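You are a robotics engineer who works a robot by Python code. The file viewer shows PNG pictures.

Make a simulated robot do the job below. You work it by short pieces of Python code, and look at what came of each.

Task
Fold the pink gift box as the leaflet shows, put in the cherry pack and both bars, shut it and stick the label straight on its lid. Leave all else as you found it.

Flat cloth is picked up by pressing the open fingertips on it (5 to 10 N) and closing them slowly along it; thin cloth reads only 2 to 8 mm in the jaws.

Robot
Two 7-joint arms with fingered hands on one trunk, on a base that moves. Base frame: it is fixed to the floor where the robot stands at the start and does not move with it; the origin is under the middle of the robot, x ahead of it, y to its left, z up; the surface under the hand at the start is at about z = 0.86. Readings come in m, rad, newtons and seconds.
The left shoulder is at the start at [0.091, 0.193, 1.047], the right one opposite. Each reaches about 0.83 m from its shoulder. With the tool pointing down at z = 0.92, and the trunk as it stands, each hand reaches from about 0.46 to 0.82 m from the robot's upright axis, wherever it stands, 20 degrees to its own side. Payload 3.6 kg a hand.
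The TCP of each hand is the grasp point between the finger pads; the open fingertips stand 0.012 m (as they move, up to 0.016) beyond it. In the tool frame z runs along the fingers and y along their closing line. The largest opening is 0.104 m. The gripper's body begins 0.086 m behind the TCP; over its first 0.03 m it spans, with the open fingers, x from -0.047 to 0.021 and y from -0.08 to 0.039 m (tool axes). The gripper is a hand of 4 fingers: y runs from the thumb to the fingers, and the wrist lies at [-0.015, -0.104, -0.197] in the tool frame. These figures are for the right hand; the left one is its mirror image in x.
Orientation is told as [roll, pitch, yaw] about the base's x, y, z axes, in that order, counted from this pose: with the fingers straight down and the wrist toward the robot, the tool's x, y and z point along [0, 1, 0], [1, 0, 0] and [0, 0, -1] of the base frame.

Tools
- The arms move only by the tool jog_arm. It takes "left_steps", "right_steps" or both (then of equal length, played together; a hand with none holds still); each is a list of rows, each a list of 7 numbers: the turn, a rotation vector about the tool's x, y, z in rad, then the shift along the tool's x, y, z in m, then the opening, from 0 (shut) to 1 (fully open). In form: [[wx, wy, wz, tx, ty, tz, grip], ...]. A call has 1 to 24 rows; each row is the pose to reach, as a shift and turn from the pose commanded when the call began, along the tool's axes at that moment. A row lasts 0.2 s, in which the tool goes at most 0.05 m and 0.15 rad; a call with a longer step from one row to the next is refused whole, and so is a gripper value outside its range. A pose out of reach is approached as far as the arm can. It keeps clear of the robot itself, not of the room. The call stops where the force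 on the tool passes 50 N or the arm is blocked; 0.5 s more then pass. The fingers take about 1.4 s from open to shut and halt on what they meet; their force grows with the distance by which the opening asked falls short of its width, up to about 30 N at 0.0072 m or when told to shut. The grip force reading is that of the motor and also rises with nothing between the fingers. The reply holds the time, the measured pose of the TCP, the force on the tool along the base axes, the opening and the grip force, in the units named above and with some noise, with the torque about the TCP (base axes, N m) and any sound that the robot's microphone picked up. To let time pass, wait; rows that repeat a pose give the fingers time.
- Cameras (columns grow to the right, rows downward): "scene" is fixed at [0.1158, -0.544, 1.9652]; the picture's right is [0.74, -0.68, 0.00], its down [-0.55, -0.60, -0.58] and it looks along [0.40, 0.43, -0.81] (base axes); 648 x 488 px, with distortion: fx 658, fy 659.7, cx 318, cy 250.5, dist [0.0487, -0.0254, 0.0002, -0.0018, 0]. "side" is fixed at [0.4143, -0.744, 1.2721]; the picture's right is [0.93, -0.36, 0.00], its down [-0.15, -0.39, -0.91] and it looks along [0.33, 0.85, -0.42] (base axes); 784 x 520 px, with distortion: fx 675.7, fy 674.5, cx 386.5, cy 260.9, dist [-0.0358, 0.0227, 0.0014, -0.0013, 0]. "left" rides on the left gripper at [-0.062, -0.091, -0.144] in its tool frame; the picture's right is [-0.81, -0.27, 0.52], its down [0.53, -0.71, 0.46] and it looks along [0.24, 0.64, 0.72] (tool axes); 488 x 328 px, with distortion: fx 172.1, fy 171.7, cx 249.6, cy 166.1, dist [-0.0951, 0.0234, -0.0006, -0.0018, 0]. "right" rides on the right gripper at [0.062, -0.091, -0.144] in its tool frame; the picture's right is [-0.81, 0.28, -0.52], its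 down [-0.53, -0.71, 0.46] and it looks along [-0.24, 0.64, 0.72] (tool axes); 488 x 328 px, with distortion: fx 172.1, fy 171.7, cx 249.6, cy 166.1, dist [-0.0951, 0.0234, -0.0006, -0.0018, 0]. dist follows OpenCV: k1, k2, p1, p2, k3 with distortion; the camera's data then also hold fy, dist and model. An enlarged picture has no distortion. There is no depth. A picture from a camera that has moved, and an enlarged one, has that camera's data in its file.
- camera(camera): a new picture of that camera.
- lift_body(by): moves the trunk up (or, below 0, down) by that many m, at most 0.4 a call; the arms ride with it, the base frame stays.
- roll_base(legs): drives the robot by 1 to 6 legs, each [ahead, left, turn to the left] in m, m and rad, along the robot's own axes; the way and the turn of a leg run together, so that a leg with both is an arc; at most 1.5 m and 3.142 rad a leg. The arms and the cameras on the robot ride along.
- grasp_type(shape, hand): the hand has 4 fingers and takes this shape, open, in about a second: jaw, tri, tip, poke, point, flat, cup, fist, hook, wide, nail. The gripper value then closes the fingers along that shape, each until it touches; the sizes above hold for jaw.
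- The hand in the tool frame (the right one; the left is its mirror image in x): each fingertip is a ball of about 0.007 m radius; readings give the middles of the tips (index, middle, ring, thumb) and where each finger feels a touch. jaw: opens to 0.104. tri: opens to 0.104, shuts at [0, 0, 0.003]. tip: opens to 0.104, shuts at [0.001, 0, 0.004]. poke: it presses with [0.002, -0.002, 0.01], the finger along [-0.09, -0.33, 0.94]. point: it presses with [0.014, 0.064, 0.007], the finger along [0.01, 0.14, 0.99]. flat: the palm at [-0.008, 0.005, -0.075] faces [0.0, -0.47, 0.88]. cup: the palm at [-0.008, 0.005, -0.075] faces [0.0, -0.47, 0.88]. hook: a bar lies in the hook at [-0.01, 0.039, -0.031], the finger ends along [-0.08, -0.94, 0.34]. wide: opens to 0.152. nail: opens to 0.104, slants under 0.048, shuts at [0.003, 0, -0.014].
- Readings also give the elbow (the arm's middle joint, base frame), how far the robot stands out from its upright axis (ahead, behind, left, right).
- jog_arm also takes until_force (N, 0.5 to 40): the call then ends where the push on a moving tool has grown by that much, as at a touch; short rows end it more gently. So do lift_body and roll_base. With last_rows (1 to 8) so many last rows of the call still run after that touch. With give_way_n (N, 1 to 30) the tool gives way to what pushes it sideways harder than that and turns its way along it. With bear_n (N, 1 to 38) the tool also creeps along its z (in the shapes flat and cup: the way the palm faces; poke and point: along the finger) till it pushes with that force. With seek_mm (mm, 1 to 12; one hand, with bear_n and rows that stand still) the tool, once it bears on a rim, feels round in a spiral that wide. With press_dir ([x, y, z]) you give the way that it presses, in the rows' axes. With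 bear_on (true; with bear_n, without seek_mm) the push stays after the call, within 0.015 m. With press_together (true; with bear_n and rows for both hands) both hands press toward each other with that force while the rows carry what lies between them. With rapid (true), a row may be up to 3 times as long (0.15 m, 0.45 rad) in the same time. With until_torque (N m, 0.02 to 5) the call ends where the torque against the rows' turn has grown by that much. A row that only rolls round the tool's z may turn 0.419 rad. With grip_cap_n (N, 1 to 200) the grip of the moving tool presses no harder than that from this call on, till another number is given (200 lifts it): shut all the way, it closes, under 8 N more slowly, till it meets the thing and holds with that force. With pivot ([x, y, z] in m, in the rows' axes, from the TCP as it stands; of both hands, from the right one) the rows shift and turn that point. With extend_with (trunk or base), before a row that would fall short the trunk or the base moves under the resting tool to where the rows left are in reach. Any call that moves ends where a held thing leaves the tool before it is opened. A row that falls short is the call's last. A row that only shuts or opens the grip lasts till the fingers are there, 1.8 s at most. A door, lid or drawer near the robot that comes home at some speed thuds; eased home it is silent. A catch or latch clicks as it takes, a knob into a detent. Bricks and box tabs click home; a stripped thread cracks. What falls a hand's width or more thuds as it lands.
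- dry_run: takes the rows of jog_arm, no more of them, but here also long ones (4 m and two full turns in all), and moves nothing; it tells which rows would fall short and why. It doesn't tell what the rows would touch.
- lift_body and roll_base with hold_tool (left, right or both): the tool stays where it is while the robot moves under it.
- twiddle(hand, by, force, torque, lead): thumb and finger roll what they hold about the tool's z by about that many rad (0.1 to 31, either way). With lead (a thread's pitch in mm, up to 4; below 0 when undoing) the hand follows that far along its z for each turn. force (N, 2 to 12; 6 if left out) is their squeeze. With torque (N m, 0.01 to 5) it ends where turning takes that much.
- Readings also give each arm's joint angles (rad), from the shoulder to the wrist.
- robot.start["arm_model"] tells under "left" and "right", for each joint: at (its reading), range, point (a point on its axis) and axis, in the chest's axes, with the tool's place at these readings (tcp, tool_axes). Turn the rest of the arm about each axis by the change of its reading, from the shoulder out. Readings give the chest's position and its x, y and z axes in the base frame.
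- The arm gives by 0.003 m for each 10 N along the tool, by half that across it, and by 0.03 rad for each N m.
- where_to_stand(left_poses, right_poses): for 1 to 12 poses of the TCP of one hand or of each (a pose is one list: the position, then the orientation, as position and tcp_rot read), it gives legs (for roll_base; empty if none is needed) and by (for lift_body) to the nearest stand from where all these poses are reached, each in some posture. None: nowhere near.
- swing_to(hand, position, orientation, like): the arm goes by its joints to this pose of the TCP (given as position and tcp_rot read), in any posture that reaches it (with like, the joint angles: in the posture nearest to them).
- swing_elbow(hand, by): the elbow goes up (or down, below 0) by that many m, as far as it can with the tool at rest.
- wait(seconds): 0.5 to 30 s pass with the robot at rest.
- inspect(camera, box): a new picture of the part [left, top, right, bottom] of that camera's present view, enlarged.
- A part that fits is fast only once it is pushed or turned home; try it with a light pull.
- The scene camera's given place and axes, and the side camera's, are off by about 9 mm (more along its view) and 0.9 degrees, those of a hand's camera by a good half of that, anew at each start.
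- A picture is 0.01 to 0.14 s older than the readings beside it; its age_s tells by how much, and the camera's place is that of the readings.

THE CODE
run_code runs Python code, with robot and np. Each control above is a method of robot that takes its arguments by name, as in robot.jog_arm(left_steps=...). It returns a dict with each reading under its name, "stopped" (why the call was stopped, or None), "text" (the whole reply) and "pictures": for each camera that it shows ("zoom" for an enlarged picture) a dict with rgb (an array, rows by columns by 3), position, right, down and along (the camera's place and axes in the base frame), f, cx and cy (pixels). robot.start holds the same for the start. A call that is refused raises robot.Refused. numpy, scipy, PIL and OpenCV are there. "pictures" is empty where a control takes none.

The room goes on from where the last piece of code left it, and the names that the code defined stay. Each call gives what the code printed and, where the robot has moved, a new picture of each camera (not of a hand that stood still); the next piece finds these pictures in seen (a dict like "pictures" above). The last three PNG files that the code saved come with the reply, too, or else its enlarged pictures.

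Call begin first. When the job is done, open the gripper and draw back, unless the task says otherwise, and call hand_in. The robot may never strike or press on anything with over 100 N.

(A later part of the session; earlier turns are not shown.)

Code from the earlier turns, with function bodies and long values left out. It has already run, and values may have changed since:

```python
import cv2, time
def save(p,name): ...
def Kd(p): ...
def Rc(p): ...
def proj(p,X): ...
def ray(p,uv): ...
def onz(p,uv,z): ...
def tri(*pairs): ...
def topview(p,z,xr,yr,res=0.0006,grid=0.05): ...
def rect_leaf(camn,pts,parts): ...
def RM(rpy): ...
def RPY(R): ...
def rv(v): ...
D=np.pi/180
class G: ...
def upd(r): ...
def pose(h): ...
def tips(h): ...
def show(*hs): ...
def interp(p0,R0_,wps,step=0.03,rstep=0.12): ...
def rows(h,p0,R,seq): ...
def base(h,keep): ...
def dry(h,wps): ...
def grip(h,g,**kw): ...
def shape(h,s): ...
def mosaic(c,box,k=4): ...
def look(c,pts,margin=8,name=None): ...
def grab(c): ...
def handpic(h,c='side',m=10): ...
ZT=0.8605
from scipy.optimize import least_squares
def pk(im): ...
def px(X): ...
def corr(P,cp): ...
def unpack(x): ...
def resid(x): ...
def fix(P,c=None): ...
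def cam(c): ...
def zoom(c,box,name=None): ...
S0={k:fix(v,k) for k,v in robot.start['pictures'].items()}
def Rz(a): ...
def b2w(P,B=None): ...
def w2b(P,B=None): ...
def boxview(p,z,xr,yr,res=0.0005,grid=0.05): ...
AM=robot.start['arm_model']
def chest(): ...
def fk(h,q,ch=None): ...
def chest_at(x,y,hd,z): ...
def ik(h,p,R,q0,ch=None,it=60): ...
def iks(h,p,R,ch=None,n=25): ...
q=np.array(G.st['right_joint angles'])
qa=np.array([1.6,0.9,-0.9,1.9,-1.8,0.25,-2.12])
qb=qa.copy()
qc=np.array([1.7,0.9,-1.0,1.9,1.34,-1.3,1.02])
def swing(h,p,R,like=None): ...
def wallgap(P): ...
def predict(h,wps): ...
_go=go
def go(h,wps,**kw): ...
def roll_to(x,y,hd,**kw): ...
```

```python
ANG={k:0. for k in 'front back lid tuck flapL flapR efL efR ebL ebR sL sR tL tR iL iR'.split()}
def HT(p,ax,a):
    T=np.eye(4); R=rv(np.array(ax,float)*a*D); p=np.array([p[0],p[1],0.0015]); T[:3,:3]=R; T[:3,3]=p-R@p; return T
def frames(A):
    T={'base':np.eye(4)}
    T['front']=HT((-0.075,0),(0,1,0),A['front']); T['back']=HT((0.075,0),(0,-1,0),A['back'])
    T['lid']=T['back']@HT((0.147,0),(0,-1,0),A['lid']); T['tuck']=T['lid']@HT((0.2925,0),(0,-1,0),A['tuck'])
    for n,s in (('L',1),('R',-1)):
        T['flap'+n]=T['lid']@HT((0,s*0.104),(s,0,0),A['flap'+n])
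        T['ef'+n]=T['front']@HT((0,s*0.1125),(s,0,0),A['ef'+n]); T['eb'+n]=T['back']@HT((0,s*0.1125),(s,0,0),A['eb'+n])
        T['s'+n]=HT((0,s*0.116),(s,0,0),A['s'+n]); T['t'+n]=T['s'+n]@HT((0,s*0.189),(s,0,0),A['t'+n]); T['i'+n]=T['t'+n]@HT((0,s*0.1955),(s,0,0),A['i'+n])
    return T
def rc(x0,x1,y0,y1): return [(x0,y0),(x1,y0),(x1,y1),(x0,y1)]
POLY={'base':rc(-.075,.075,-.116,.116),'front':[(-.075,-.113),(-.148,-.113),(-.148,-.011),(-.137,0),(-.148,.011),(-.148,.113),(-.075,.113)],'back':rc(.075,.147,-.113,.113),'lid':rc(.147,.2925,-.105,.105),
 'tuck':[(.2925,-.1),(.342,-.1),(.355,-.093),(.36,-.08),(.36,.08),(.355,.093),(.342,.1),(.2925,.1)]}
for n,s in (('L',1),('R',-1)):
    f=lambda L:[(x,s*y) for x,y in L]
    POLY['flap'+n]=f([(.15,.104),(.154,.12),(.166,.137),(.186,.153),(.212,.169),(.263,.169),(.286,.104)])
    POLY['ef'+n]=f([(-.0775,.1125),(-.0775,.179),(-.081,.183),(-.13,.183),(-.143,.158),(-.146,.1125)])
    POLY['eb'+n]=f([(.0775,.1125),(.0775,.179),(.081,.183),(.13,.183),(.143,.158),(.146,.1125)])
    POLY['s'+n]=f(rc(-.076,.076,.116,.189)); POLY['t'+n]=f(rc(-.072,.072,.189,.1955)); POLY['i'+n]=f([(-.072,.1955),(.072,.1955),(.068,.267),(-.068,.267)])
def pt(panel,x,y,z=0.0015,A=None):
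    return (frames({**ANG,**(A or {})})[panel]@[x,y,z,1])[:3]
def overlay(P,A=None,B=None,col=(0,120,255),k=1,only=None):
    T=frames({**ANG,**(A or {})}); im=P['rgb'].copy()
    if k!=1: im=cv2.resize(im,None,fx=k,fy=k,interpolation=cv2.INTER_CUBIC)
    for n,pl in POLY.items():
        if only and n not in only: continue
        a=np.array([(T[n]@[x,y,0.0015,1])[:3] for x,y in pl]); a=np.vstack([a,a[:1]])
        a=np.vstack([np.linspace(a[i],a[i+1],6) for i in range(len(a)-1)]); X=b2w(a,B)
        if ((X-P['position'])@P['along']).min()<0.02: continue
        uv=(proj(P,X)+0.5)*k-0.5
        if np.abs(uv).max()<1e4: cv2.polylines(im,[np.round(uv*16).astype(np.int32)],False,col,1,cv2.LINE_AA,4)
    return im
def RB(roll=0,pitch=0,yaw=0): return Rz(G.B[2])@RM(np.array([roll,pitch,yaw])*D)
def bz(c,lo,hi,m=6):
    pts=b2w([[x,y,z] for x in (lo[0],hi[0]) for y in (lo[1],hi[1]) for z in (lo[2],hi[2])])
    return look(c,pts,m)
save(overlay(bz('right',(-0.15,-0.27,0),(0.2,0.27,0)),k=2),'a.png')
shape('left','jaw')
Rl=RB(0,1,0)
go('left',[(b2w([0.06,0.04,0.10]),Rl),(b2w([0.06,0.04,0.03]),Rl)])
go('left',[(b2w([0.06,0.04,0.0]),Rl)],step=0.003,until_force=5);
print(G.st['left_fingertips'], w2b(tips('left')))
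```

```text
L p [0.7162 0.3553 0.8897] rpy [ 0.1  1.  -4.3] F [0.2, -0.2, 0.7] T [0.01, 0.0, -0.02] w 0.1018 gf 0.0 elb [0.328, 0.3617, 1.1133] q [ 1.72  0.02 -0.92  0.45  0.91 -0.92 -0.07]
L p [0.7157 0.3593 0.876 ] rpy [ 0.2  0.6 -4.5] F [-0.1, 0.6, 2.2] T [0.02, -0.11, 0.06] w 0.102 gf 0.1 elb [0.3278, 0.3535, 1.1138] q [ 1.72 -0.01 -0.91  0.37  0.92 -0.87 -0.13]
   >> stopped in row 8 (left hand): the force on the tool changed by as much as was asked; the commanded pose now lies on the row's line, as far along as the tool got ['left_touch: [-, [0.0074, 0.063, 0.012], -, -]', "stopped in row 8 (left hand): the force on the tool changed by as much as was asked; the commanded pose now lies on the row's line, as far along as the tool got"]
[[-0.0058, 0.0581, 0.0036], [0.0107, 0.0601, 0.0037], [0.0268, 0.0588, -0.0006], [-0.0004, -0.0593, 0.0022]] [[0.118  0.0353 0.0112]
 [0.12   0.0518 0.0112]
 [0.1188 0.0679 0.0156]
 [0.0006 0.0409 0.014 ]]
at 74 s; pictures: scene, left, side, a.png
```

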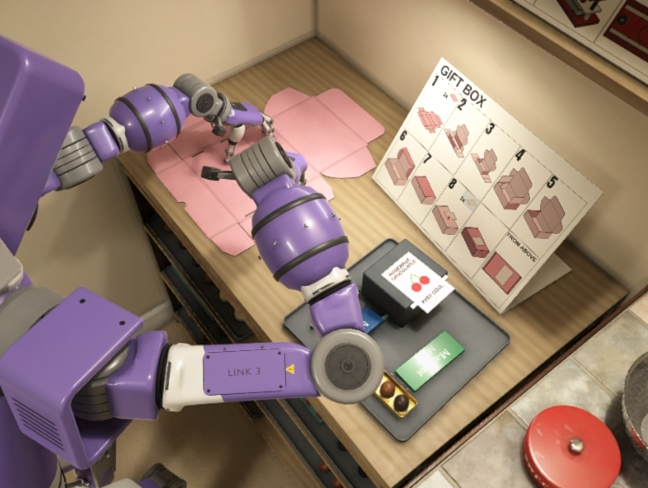

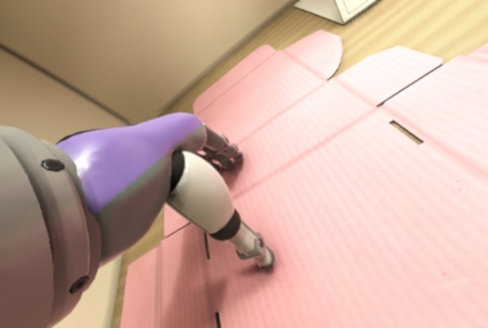

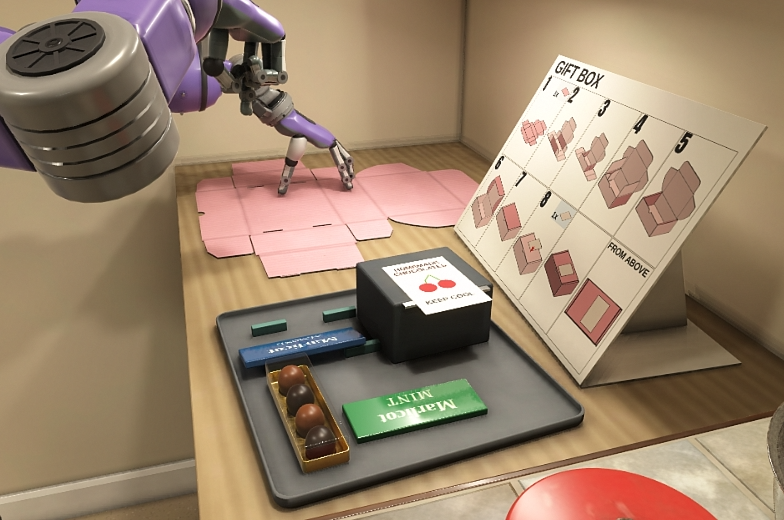

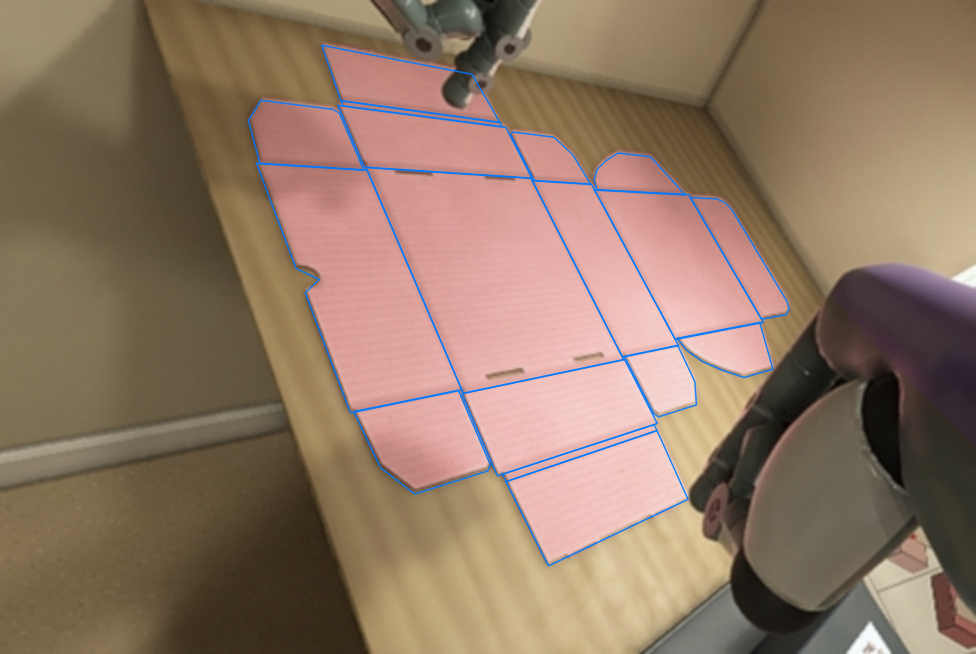

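```python
Rl=RB(0,-0.7,0); p,_=pose('left')
go('left',[(p+[0,0,-0.001],Rl),(p+[0,0,-0.001],Rl),(p+[0,0,-0.001],Rl)],bear_n=8)
p,_=pose('left'); p1=p+Rz(G.B[2])@[-0.075,0,0]; p2=p1+Rz(G.B[2])@[-0.005,-0.035,0]
r=go('left',[(p1,Rl),(p2,Rl),(p2,Rl)],step=0.007,bear_n=8,bear_on=True); print(r['text'].split('\n')[-3:])
d=pose('left')[0]-p; G.B[:2]+=d[:2]; print(d,G.B)
save(overlay(bz('right',(-0.15,-0.27,0),(0.2,0.27,0)),k=2),'a.png')
```

```text
L p [0.7166 0.3598 0.8732] rpy [-0.1 -1.  -4.4] F [-0.9, 0.9, 5.0] T [0.04, -0.24, 0.0] w 0.1015 gf 0.0 elb [0.3238, 0.3632, 1.105] q [ 1.68  0.03 -0.91  0.45  0.91 -0.86 -0.09]
   >> None ['left_touch: [-, [0.0105, 0.0616, 0.0114], -, [-0.0001, -0.0604, 0.0086]]']
L p [0.634  0.3322 0.8726] rpy [ 0.1 -0.9 -4.2] F [1.5, 3.5, 10.5] T [0.05, -0.27, 0.07] w 0.0929 gf 0.0 elb [0.2527, 0.443, 1.0344] q [ 1.43  0.35 -0.95  1.29  0.7  -1.12  0.35]
   >> None ['left_touch: [-, [0.0111, 0.0575, 0.0114], -, [-0.0031, -0.0605, 0.0096]]']
['stands out: [0.728, 0.26, 0.355, 0.532]', 'chest position: [0.0769, 0.0945, 1.201]', 'chest axes: [[0.8536, 0.28, -0.4393], [-0.3118, 0.9501, -0.0003], [0.4173, 0.1372, 0.8983]]']
[-0.0826 -0.0276 -0.0006] [ 0.5702  0.2952 -0.0764]
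at 79 s; pictures: scene, left, side, a.png
```

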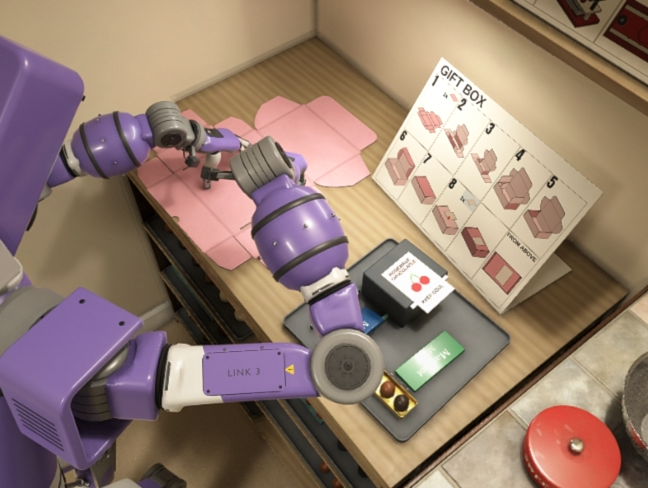

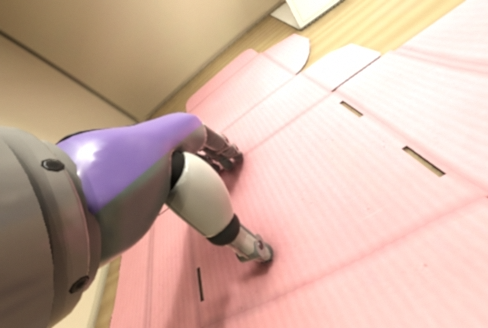

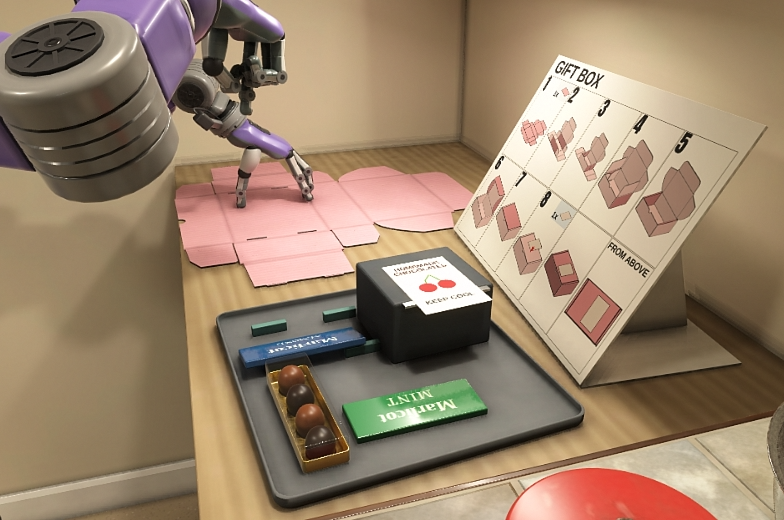

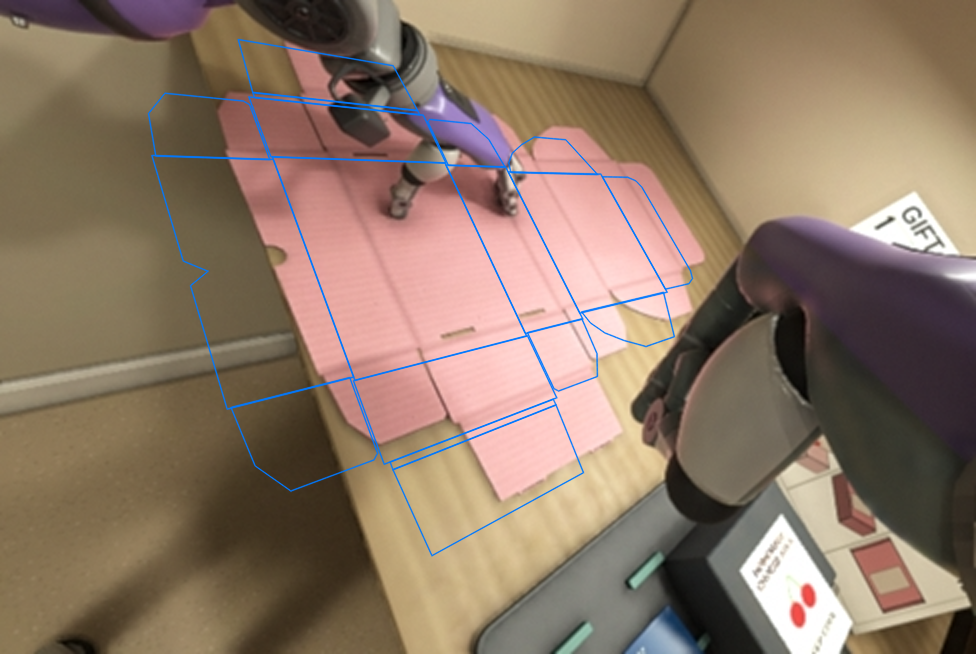

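```python
from scipy.optimize import minimize
def classify(im):
    a=cv2.GaussianBlur(im,(0,0),0.7).astype(np.float32)+1; R,Gc,Bc=a[...,0],a[...,1],a[...,2]
    pink=(R>Gc*1.08)&(Bc>Gc*0.88)&(Bc<R*0.97)&(Bc<Gc*1.15)&(R>95)
    wood=(Bc<Gc*0.85)&(R>Gc)&(R>50)
    return pink.astype(np.float32)-wood.astype(np.float32)
def render(P,A,B,sc=1):
    T=frames(A); h,w=P['rgb'].shape[:2]; m=np.zeros((h,w),np.uint8)
    for n,pl in POLY.items():
        a=np.c_[np.array(pl),np.full(len(pl),0.002),np.ones(len(pl))]@T[n].T; X=b2w(a[:,:3],B)
        if ((X-P['position'])@P['along']).min()<0.02: continue
        uv=proj(P,X); cv2.fillPoly(m,[np.round(np.clip(uv,-3e3,3e3)*16).astype(np.int32)],255,cv2.LINE_AA,4)
    return m
def fitsil(Ps,free=('x','y','a'),scale=1.0,apply=True):
    Cs=[cv2.GaussianBlur(classify(P['rgb']),(0,0),1.5) for P in Ps]
    def unp(x):
        B=G.B.copy(); A=dict(ANG)
        for n,v in zip(free,x):
            if n in('x','y'): B['xy'.index(n)]+=v*0.01
            elif n=='a': B[2]+=v*3*D
            else: A[n]+=v*8
        return A,B
    def f(x):
        A,B=unp(x); return -sum(float((render(P,A,B)*C).sum()) for P,C in zip(Ps,Cs))/255e3
    x=np.zeros(len(free))
    for s in (scale,0.3*scale):
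        x=minimize(f,x,method='Nelder-Mead',options=dict(initial_simplex=np.vstack([x,x+s*np.eye(len(x))]),xatol=0.02,fatol=0.002,maxfev=150*len(x))).x
    A,B=unp(x); print('fit B',B[:2],round(B[2]/D,1),{n:round(A[n],1) for n in free if n in A})
    if apply: G.B=B; ANG.update(A)
    return A,B
def fitp(obs,free,apply=True):
    def unp(x):
        B=G.B.copy(); A=dict(ANG)
        for n,v in zip(free,x):
            if n in('x','y'): B['xy'.index(n)]+=v
            elif n=='a': B[2]+=v
            else: A[n]+=v/D
        return A,B
    def f(x):
        A,B=unp(x); return np.concatenate([proj(P,b2w(pt(n,*xy,A=A),B))[0]-uv for P,n,xy,uv in obs]+[x*0.5])
    s=least_squares(f,np.zeros(len(free))); A,B=unp(s.x)
    print('fit B',B[:2],round(B[2]/D,1),{n:round(A[n],1) for n in free if n in A},'res',np.round(s.fun[:-len(free)],1))
    if apply: G.B=B; ANG.update(A)
    return A,B
Pr=bz('right',(-0.15,-0.27,0),(0.36,0.27,0)); Ps=bz('scene',(-0.15,-0.27,0),(0.42,0.27,0))
t0=time.time(); fitsil([Pr,Ps],scale=2); print(time.time()-t0)
save(np.hstack([overlay(Pr,k=1.49)[:488],overlay(Ps)]),'a.png'); print(w2b(tips('left')))
```

```text
fit B [0.6213 0.3052] -2.2 {}
0.7470757961273193
Traceback (most recent call last):
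  File "code22", line 48, in <module>
    save(np.hstack([overlay(Pr,k=1.49)[:488],overlay(Ps)]),'a.png'); print(w2b(tips('left')))
         ~~~~~~~~~^^^^^^^^^^^^^^^^^^^^^^^^^^^^^^^^^^^^^^^^
ValueError: all the input array dimensions except for the concatenation axis must match exactly, but along dimension 0, the array at index 0 has size 487 and the array at index 1 has size 488
at 82 s; pictures: 178_zoom.png, 180_zoom.png
```

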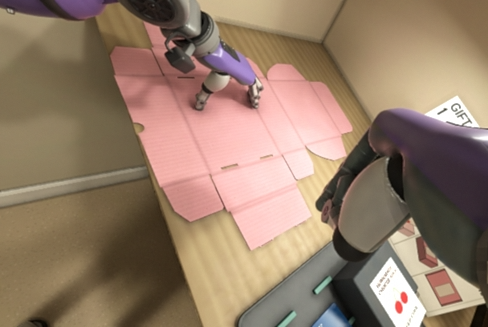

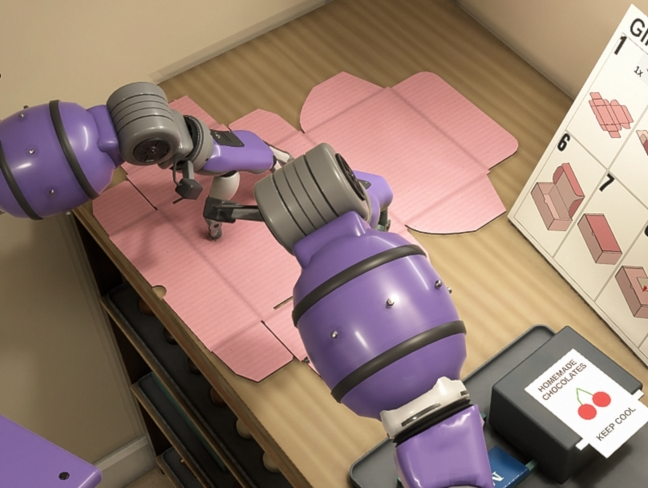

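```python
def tile(ims,name='a.png',h=488,cols=2):
    ims=[i['rgb'] if isinstance(i,dict) else i for i in ims]
    ims=[cv2.resize(i,(int(i.shape[1]*h/i.shape[0]),h),interpolation=cv2.INTER_CUBIC) for i in ims]
    rws=[np.hstack(ims[i:i+cols]) for i in range(0,len(ims),cols)]; W=max(r.shape[1] for r in rws)
    save(np.vstack([np.pad(r,((0,0),(0,W-r.shape[1]),(0,0))) for r in rws]),name)
def up(h,dz,**kw):
    p,R=pose(h); return go(h,[(p+[0,0,dz],R)],**kw)
up('left',0.03,quiet=True)
shape('left','wide'); upd(robot.wait(seconds=0.7)); print(G.st['left_fingertips'])
Rl=RB(0,0,0)
go('left',[(b2w([0.075,0.04,0.025]),Rl)])
go('left',[(b2w([0.075,0.04,-0.02]),Rl)],step=0.003,until_force=4);
print(G.st['left_fingertips'], w2b(tips('left')))
```

```text
[[-0.0058, 0.082, -0.0137], [0.0104, 0.0822, -0.0128], [0.0277, 0.0834, -0.0166], [0.0004, -0.0835, -0.015]]
L p [0.6955 0.3405 0.8849] rpy [-0.1  0.1 -2.3] F [0.3, -0.6, -0.1] T [0.03, -0.01, -0.02] w 0.1514 gf 0.2 elb [0.3054, 0.3927, 1.0773] q [ 1.6   0.13 -0.92  0.81  0.76 -1.02  0.17]
L p [0.6984 0.3431 0.8561] rpy [ 0.  -0.6 -2.2] F [0.1, 0.5, 2.4] T [0.02, -0.1, 0.0] w 0.1513 gf 0.0 elb [0.3069, 0.3832, 1.0679] q [ 1.57  0.1  -0.92  0.72  0.75 -0.93  0.13]
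   >> stopped in row 13 (left hand): the force on the tool changed by as much as was asked; the commanded pose now lies on the row's line, as far along as the tool got ['left_touch: [-, [0.0101, 0.0878, -0.0056], -, [-0.0001, -0.0841, -0.0078]]', "stopped in row 13 (left hand): the force on the tool changed by as much as was asked; the commanded pose now lies on the row's line, as far along as the tool got"]
[[-0.0058, 0.082, -0.0137], [0.0104, 0.0822, -0.0128], [0.0277, 0.0834, -0.0166], [-0.0001, -0.0845, -0.0144]] [[ 0.1575  0.0351  0.0101]
 [ 0.1577  0.0513  0.0092]
 [ 0.1588  0.0686  0.013 ]
 [-0.009   0.0407  0.0092]]
at 90 s; pictures: scene, left, side
```

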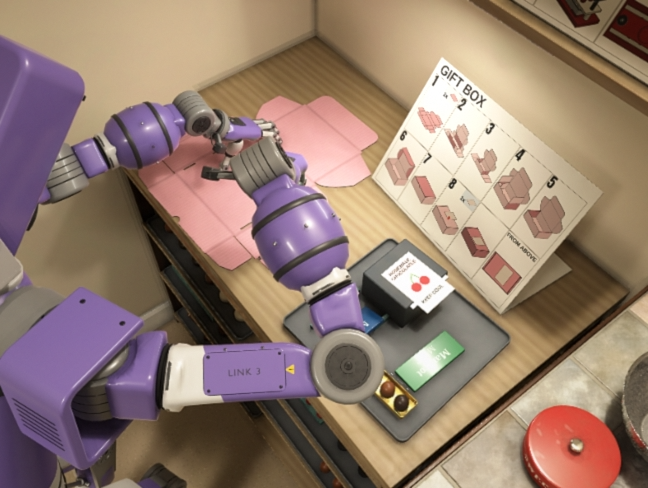

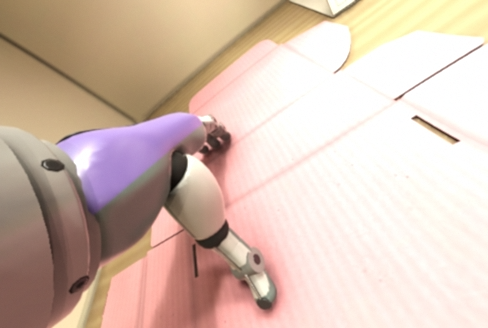

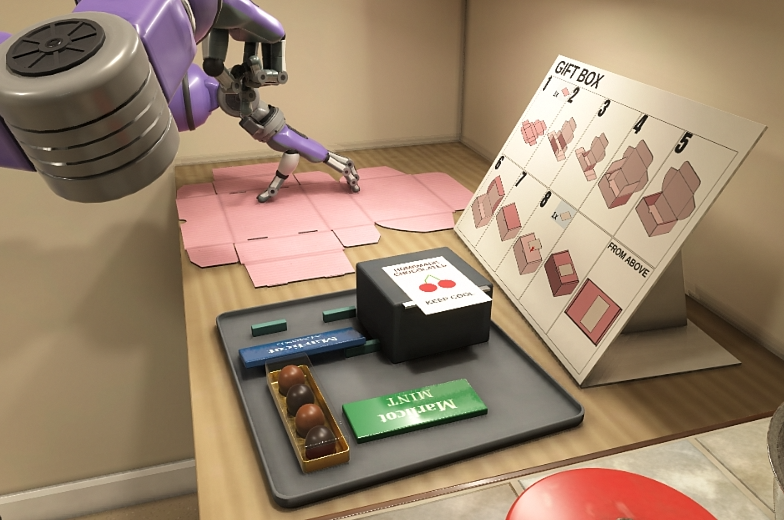

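```python
p,Rl=pose('left')
go('left',[(p,Rl)]*3,bear_n=7)
p,_=pose('left'); p1=p+[-0.047,-0.012,0]
r=go('left',[(p1,Rl),(p1,Rl)],step=0.006,bear_n=7,bear_on=True)
d=pose('left')[0]-p; G.B[:2]+=d[:2]; print(d,G.B)
Pr=bz('right',(-0.15,-0.27,0),(0.36,0.27,0)); Ps=bz('scene',(-0.15,-0.27,0),(0.42,0.27,0))
fitsil([Pr,Ps],scale=1); tile([overlay(Pr,k=2),overlay(Ps)]); print(w2b(tips('left')))
```

```text
L p [0.7002 0.3426 0.8543] rpy [ 0.1 -0.6 -2.2] F [-1.8, 1.9, 5.8] T [0.04, -0.32, 0.08] w 0.1514 gf 0.0 elb [0.3061, 0.3816, 1.07] q [ 1.57  0.1  -0.92  0.72  0.75 -0.92  0.13]
   >> None ['left_touch: [-, [0.0091, 0.0872, -0.0074], -, [-0.0003, -0.0844, -0.0089]]']
L p [0.6546 0.3311 0.8541] rpy [ 0.2 -0.3 -2.2] F [2.6, 1.6, 6.4] T [0.02, -0.14, 0.02] w 0.1522 gf 0.0 elb [0.2687, 0.4171, 1.0327] q [ 1.44  0.26 -0.92  1.13  0.66 -1.07  0.32]
   >> None ['left_touch: [-, [0.0119, 0.0867, -0.0068], -, [-0.0004, -0.0837, -0.0094]]']
[-0.0456 -0.0115 -0.0002] [ 0.5757  0.2937 -0.0389]
fit B [0.5946 0.2977] -1.1 {}
[[ 0.1423  0.0264  0.0102]
 [ 0.1429  0.0435  0.0081]
 [ 0.1431  0.0606  0.0107]
 [-0.0242  0.035   0.0082]]
at 94 s; pictures: scene, left, side, a.png
```

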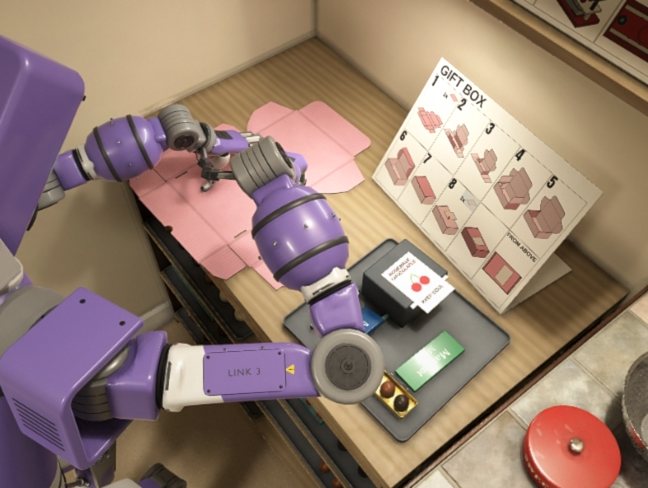

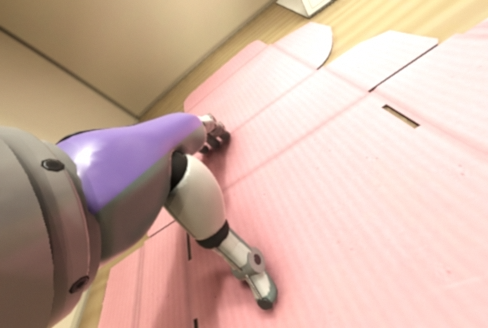

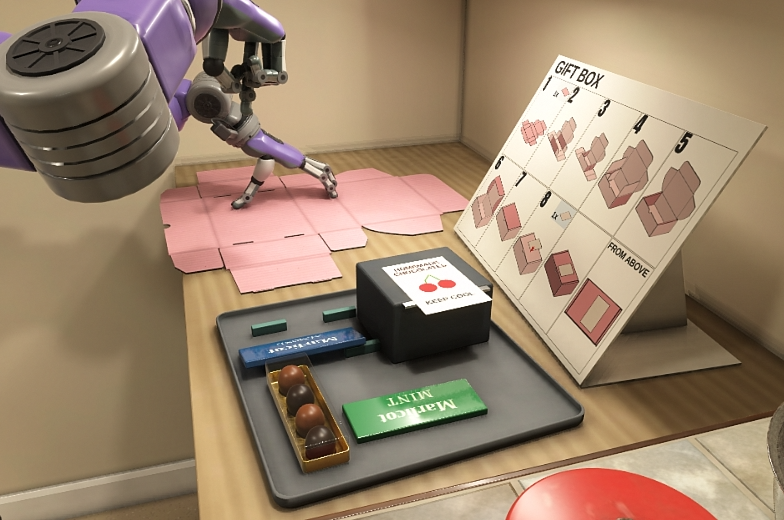

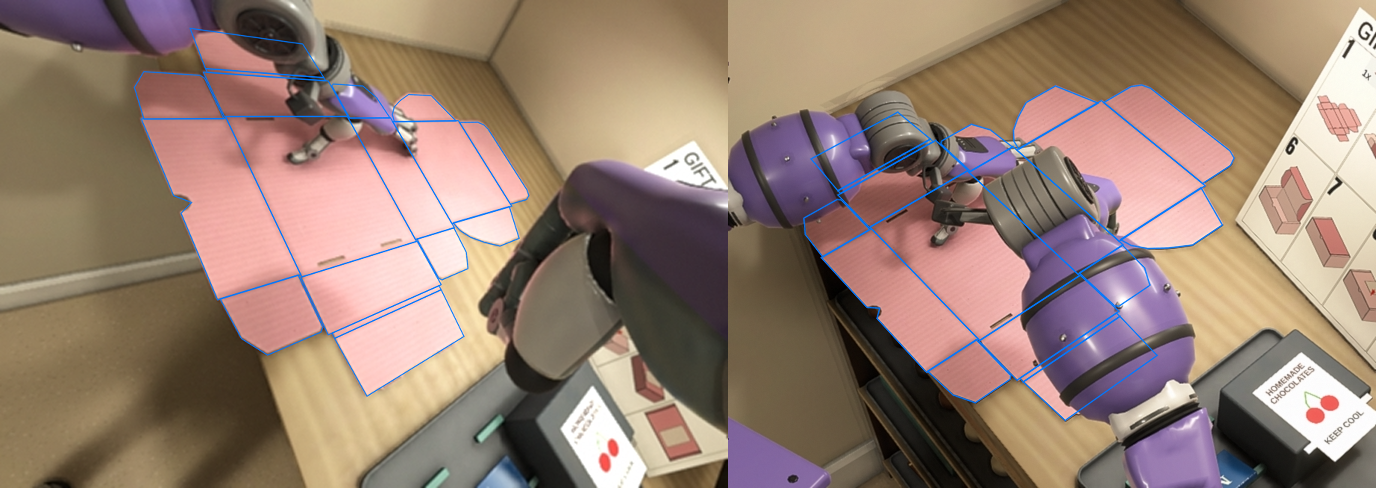

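```python
def refit(cams=('right','scene'),free=('x','y','a'),lo=(-0.15,-0.27,0),hi=(0.36,0.27,0),scale=1,name='a.png'):
    Ps=[bz(c,lo,hi) for c in cams]
    if free: fitsil(Ps,free,scale)
    tile([overlay(P,k=2 if P['cam'] in('left','right') else 1) for P in Ps],name,h=560); G.Ps=Ps; return Ps
p,Rl=pose('left'); p1=p+[-0.035,-0.003,0]
r=go('left',[(p1,Rl),(p1,Rl)],step=0.006,bear_n=6)
G.B[0]-=0.02
up('left',0.015,quiet=True)
refit()
save(topview(cam('scene'),ZT,(0.38,0.6),(0.0,0.6),res=0.0006),'b.png')
```

```text
L p [0.6192 0.3285 0.8552] rpy [ 0.1 -0.3 -2.2] F [2.5, 0.5, 6.0] T [0.02, -0.02, 0.02] w 0.1513 gf 0.0 elb [0.2438, 0.4414, 1.0196] q [ 1.36  0.35 -0.92  1.36  0.62 -1.14  0.41]
   >> None ['left_touch: [[-0.0056, 0.0834, -0.0078], [0.0123, 0.0863, -0.0071], -, [0.0002, -0.0835, -0.0085]]']
fit B [0.5535 0.2935] -0.6 {}
at 96 s; pictures: scene, left, side, a.png, b.png
```

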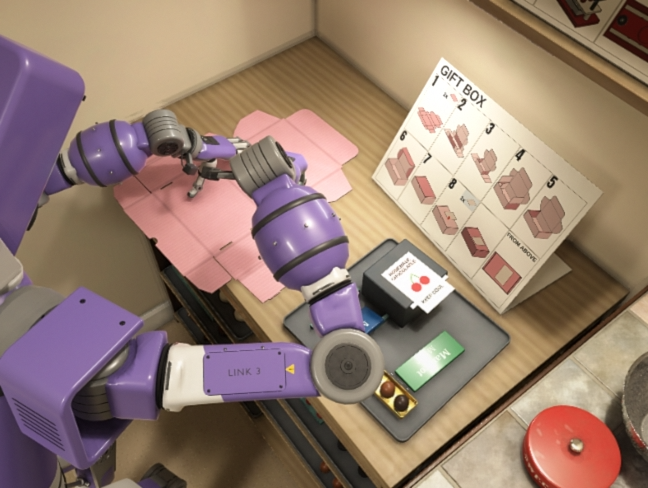

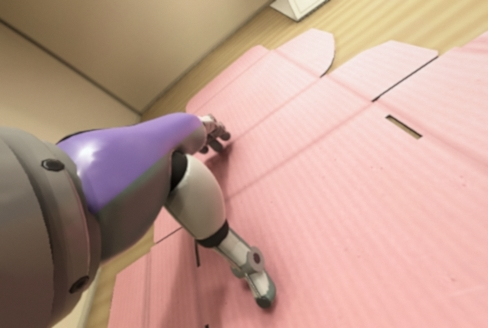

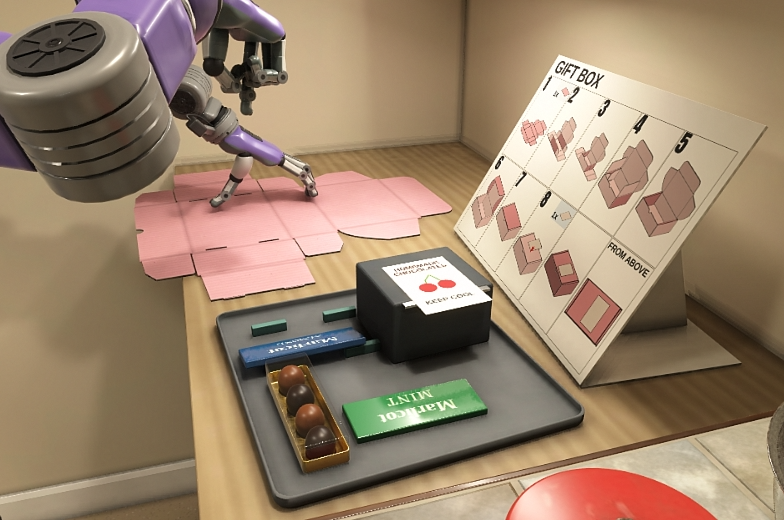

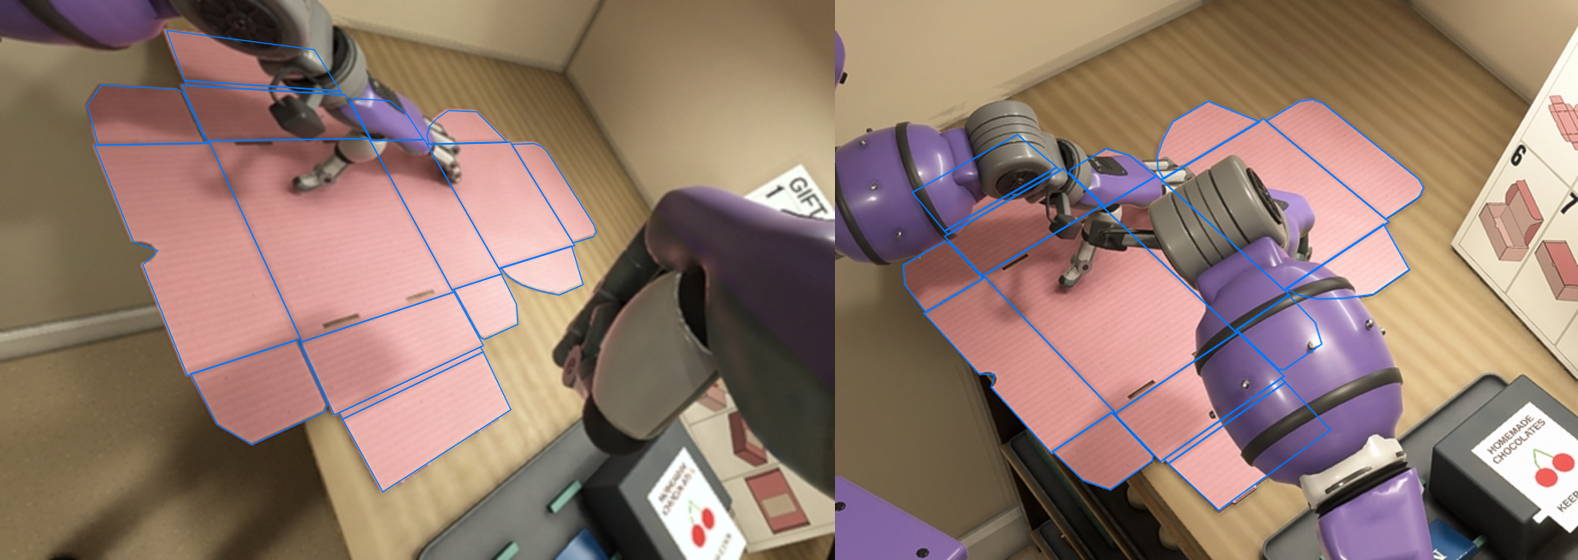

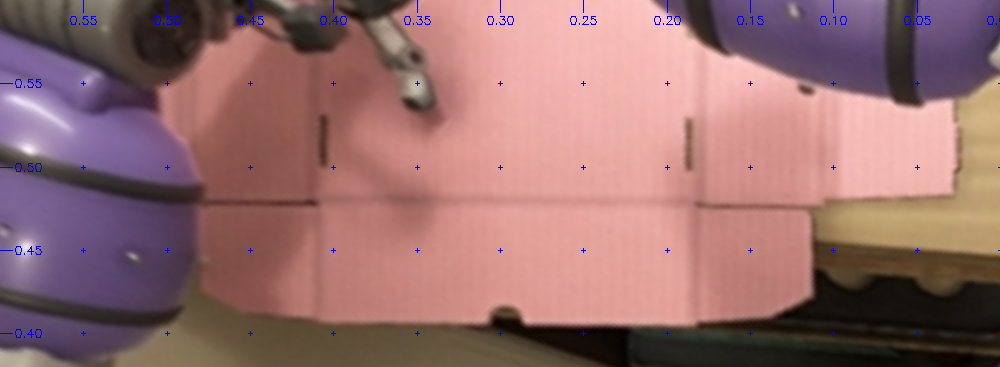

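```python
def press(h,P,R,f=8,above=0.02,depth=0.02,on=True):
    """P: box-frame TCP where touch is expected"""
    P=np.array(P,float)
    go(h,[(b2w(P+[0,0,above]),R)],quiet=True)
    go(h,[(b2w(P-[0,0,depth]),R)],step=0.003,until_force=3,quiet=True)
    p,_=pose(h); return go(h,[(p,R)]*4,bear_n=f,bear_on=on)
press('left',[0.078,0.05,-0.004],RB(0,-0.5,0),f=8,above=0.012)
shape('right','point'); upd(robot.wait(seconds=1)); print(G.st['right_fingertips'])
TIP=np.array(G.st['right_fingertips'][0])
def at(Pb,R,off): return (b2w(Pb)-R@np.array(off),R)
def Rf(th): return RB(0,np.interp(th,[0,120],[-28,-10]),45)
def fr(th,r=0.058,y=-0.055): return at(pt('front',-0.075-r,y,0.0015-0.0095,A={'front':th}),Rf(th),TIP)
w0=at([-0.19,-0.10,0.10],Rf(0),TIP); w1=at([-0.185,-0.06,-0.03],Rf(0),TIP); w2=at([-0.135,-0.055,-0.03],Rf(0),TIP)
W=[w0,w1,w2]+[fr(t) for t in (0,30,60,90,120)]
print(predict('right',W[:3]),predict('right',W)); dry('right',W)
```

```text
L p [0.6328 0.3432 0.8536] rpy [ 0.1 -1.  -0.3] F [-0.6, 0.9, 7.1] T [0.03, -0.07, -0.05] w 0.1513 gf 0.1 elb [0.2506, 0.4385, 1.0247] q [ 1.37  0.34 -0.9   1.28  0.62 -1.11  0.39]
   >> None ['left_touch: [-, [0.0087, 0.0883, -0.0066], -, [0.0008, -0.0841, -0.0098]]']
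[[0.0131, 0.0588, 0.0033], [-0.01, -0.0074, -0.0572], [-0.0251, -0.0092, -0.0619], [0.0184, 0.0315, -0.027]]
{'ok': False, 'gap': np.float64(0.562), 'margin': np.float64(0.03), 'q': array([ 1.04,  0.74, -1.64,  2.24, -0.59, -1.12,  1.46]), 'elb': array([ 0.34, -0.22,  0.98])} {'ok': False, 'gap': np.float64(0.532), 'margin': np.float64(0.03), 'q': array([ 1.49,  0.77, -1.4 ,  2.3 ,  0.43, -1.25,  1.11]), 'elb': array([ 0.42, -0.2 ,  1.07])}
right hand would fall short: row 1, 2, 3, 4, 5, 6, 7 (row 1: joint 4 at its end (1 is at the shoulder); short by 0.2 m and 0.367 rad; another posture of the arm reaches the last pose; with extend_with the robot looks for a place from which the rows are in reach)
right fingertips at the last pose, as now bent (base frame): [[0.499, 0.24, 0.917], [0.461, 0.171, 0.965], [0.469, 0.157, 0.97], [0.472, 0.22, 0.942]]
at 102 s; pictures: scene, left, side
```

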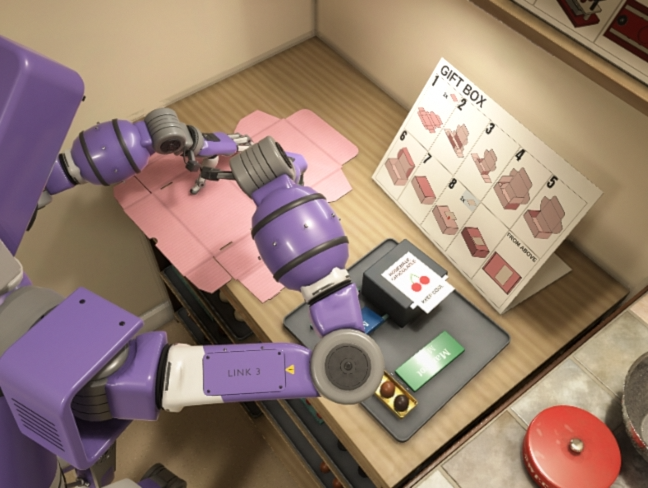

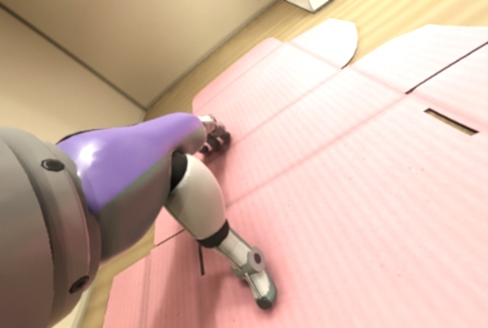

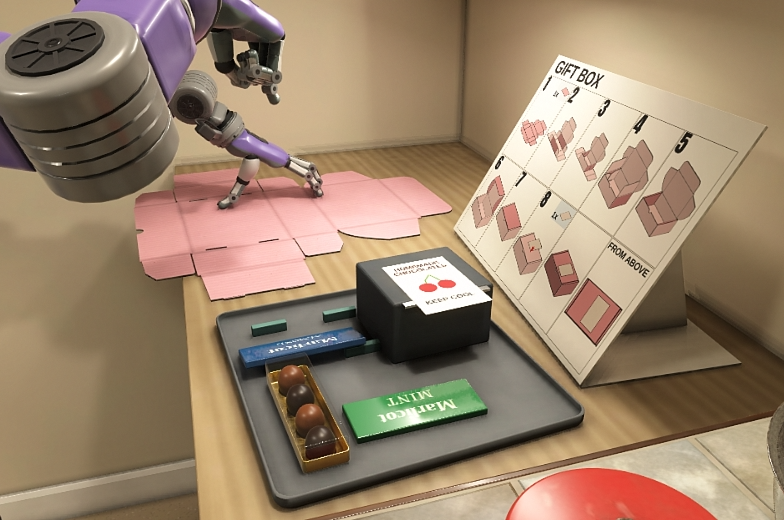

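```python
up('left',0.015,quiet=True)
roll_to(-0.05,0.07,16*D,hold_tool='both')
def Rf(th): return RB(0,np.interp(th,[0,120],[-20,-8]),40)
w0=at([-0.17,-0.08,0.06],Rf(0),TIP); w1=at([-0.172,-0.06,-0.025],Rf(0),TIP); w2=at([-0.135,-0.055,-0.025],Rf(0),TIP)
W=[w0,w1,w2]+[fr(t) for t in (0,30,60,90,120)]
print(predict('right',W[:3]),predict('right',W)); dry('right',W)
```

```text
base [-0.0478, 0.0661, 0.282] [0.829, 0.26, 0.281, 0.493] None
L p [0.6329 0.343  0.8648] rpy [ 0.2 -0.6 -0.6] F [-0.8, 0.5, 1.1] T [0.02, 0.03, 0.01] w 0.1511 gf 0.0 elb [0.2394, 0.3629, 1.0785] q [ 1.6   0.11 -0.85  0.64  0.74 -0.92  0.09]
R p [0.5526 0.0388 1.0978] rpy [ 0.   0.1 33.1] F [0.2, 0.4, 0.7] T [0.03, 0.01, -0.01] w 0.0 gf 0.1 elb [0.3426, -0.2528, 1.1745] q [ 1.87  0.88 -1.02  1.77  1.23 -1.45  0.51]
{'ok': True, 'gap': np.float64(0.544), 'margin': np.float64(0.07), 'q': array([ 1.17,  0.65, -1.46,  2.11, -0.15, -1.11,  1.27]), 'elb': array([ 0.28, -0.21,  0.99])} {'ok': True, 'gap': np.float64(0.522), 'margin': np.float64(0.07), 'q': array([ 1.53,  0.64, -1.31,  2.  ,  0.56, -1.19,  0.96]), 'elb': array([ 0.34, -0.19,  1.07])}
every row is in reach
right fingertips at the last pose, as now bent (base frame): [[0.5, 0.24, 0.918], [0.457, 0.175, 0.968], [0.464, 0.161, 0.973], [0.472, 0.223, 0.944]]
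at 105 s; pictures: scene, left, side
```

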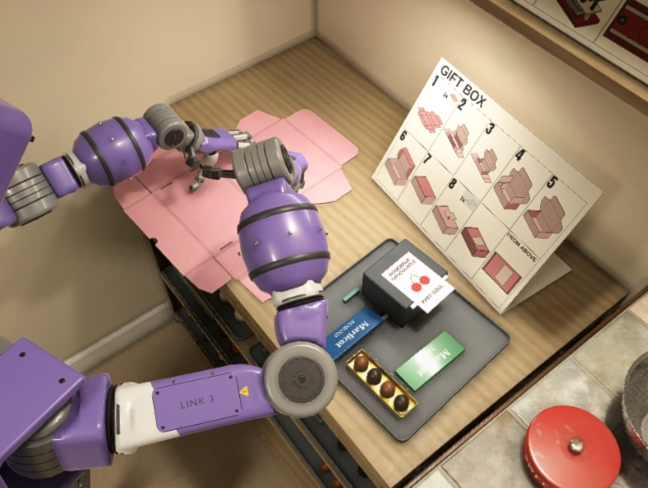

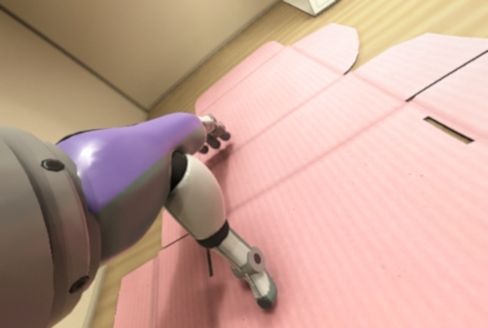

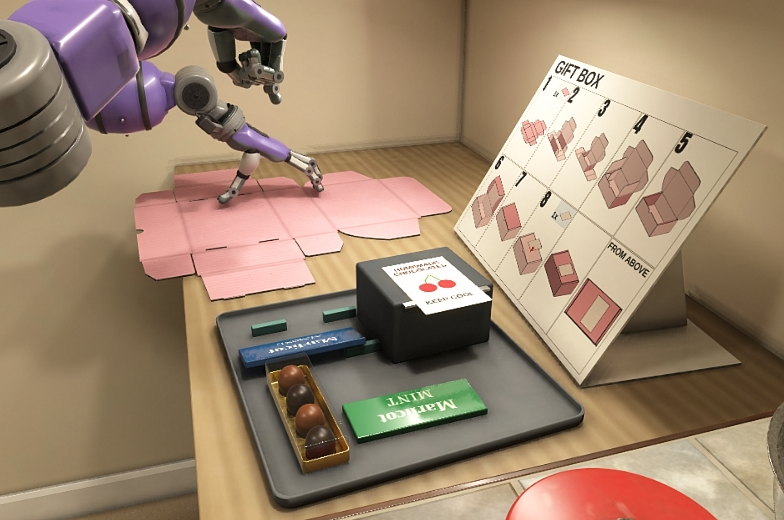

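```python
press('left',[0.078,0.05,-0.004],RB(0,-0.5,0),f=10,above=0.008)
wm=at([-0.12,-0.10,0.16],RB(0,-8,40),TIP)
go('right',[wm,w0])
go('right',[w1],step=0.015)
go('right',[w2],step=0.01)
print(w2b(tips('right')))
bz('side',(-0.2,-0.12,-0.04),(0.0,0.12,0.1),);
```

```text
L p [0.6338 0.3422 0.8562] rpy [-0.2 -0.8 -0.6] F [-2.3, 1.4, 9.9] T [0.07, -0.08, 0.1] w 0.1515 gf 0.1 elb [0.2416, 0.3588, 1.0778] q [ 1.6   0.09 -0.84  0.58  0.74 -0.88  0.06]
   >> None ['left_touch: [-, [0.0113, 0.0878, -0.0071], -, [0.0013, -0.0839, -0.0091]]']
R p [0.3473 0.1673 0.9026] rpy [ -0.1 -19.9  39.6] F [0.4, 0.2, 0.4] T [0.02, -0.03, -0.03] w 0.0 gf 0.1 elb [0.2978, -0.2249, 1.0274] q [ 1.29  0.74 -1.44  2.44  0.   -1.35  1.23]
   >> None ['left_touch: [-, [0.0106, 0.087, -0.0072], -, [-0.0003, -0.0838, -0.0108]]']
R p [0.3477 0.1905 0.8177] rpy [ -0.3 -20.   39.2] F [0.2, 0.2, 0.3] T [0.01, -0.02, 0.02] w 0.0 gf 0.1 elb [0.2801, -0.2128, 0.9871] q [ 1.15  0.65 -1.53  2.19 -0.22 -1.21  1.31]
   >> None ['left_touch: [-, [0.0114, 0.0874, -0.0062], -, [0.0001, -0.084, -0.0111]]']
R p [0.3807 0.1934 0.8189] rpy [  0.1 -19.9  39.6] F [-5.1, -1.9, -0.3] T [0.01, -0.21, 0.02] w 0.0 gf 0.1 elb [0.2906, -0.2113, 1.0024] q [ 1.22  0.66 -1.51  2.12 -0.14 -1.1   1.3 ]
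   >> None ['left_touch: [-, [0.0107, 0.0881, -0.0056], -, [0.0001, -0.0837, -0.0104]]', 'right_touch: [[0.0079, 0.0532, -0.0261], -, [-0.0329, 0.0233, -0.0378], -]']
[[-0.1393 -0.0559 -0.0253]
 [-0.1854 -0.1266  0.0096]
 [-0.1795 -0.141   0.0139]
 [-0.168  -0.0747 -0.0054]]
at 115 s; pictures: scene, right, left, side, 220_zoom.png
```

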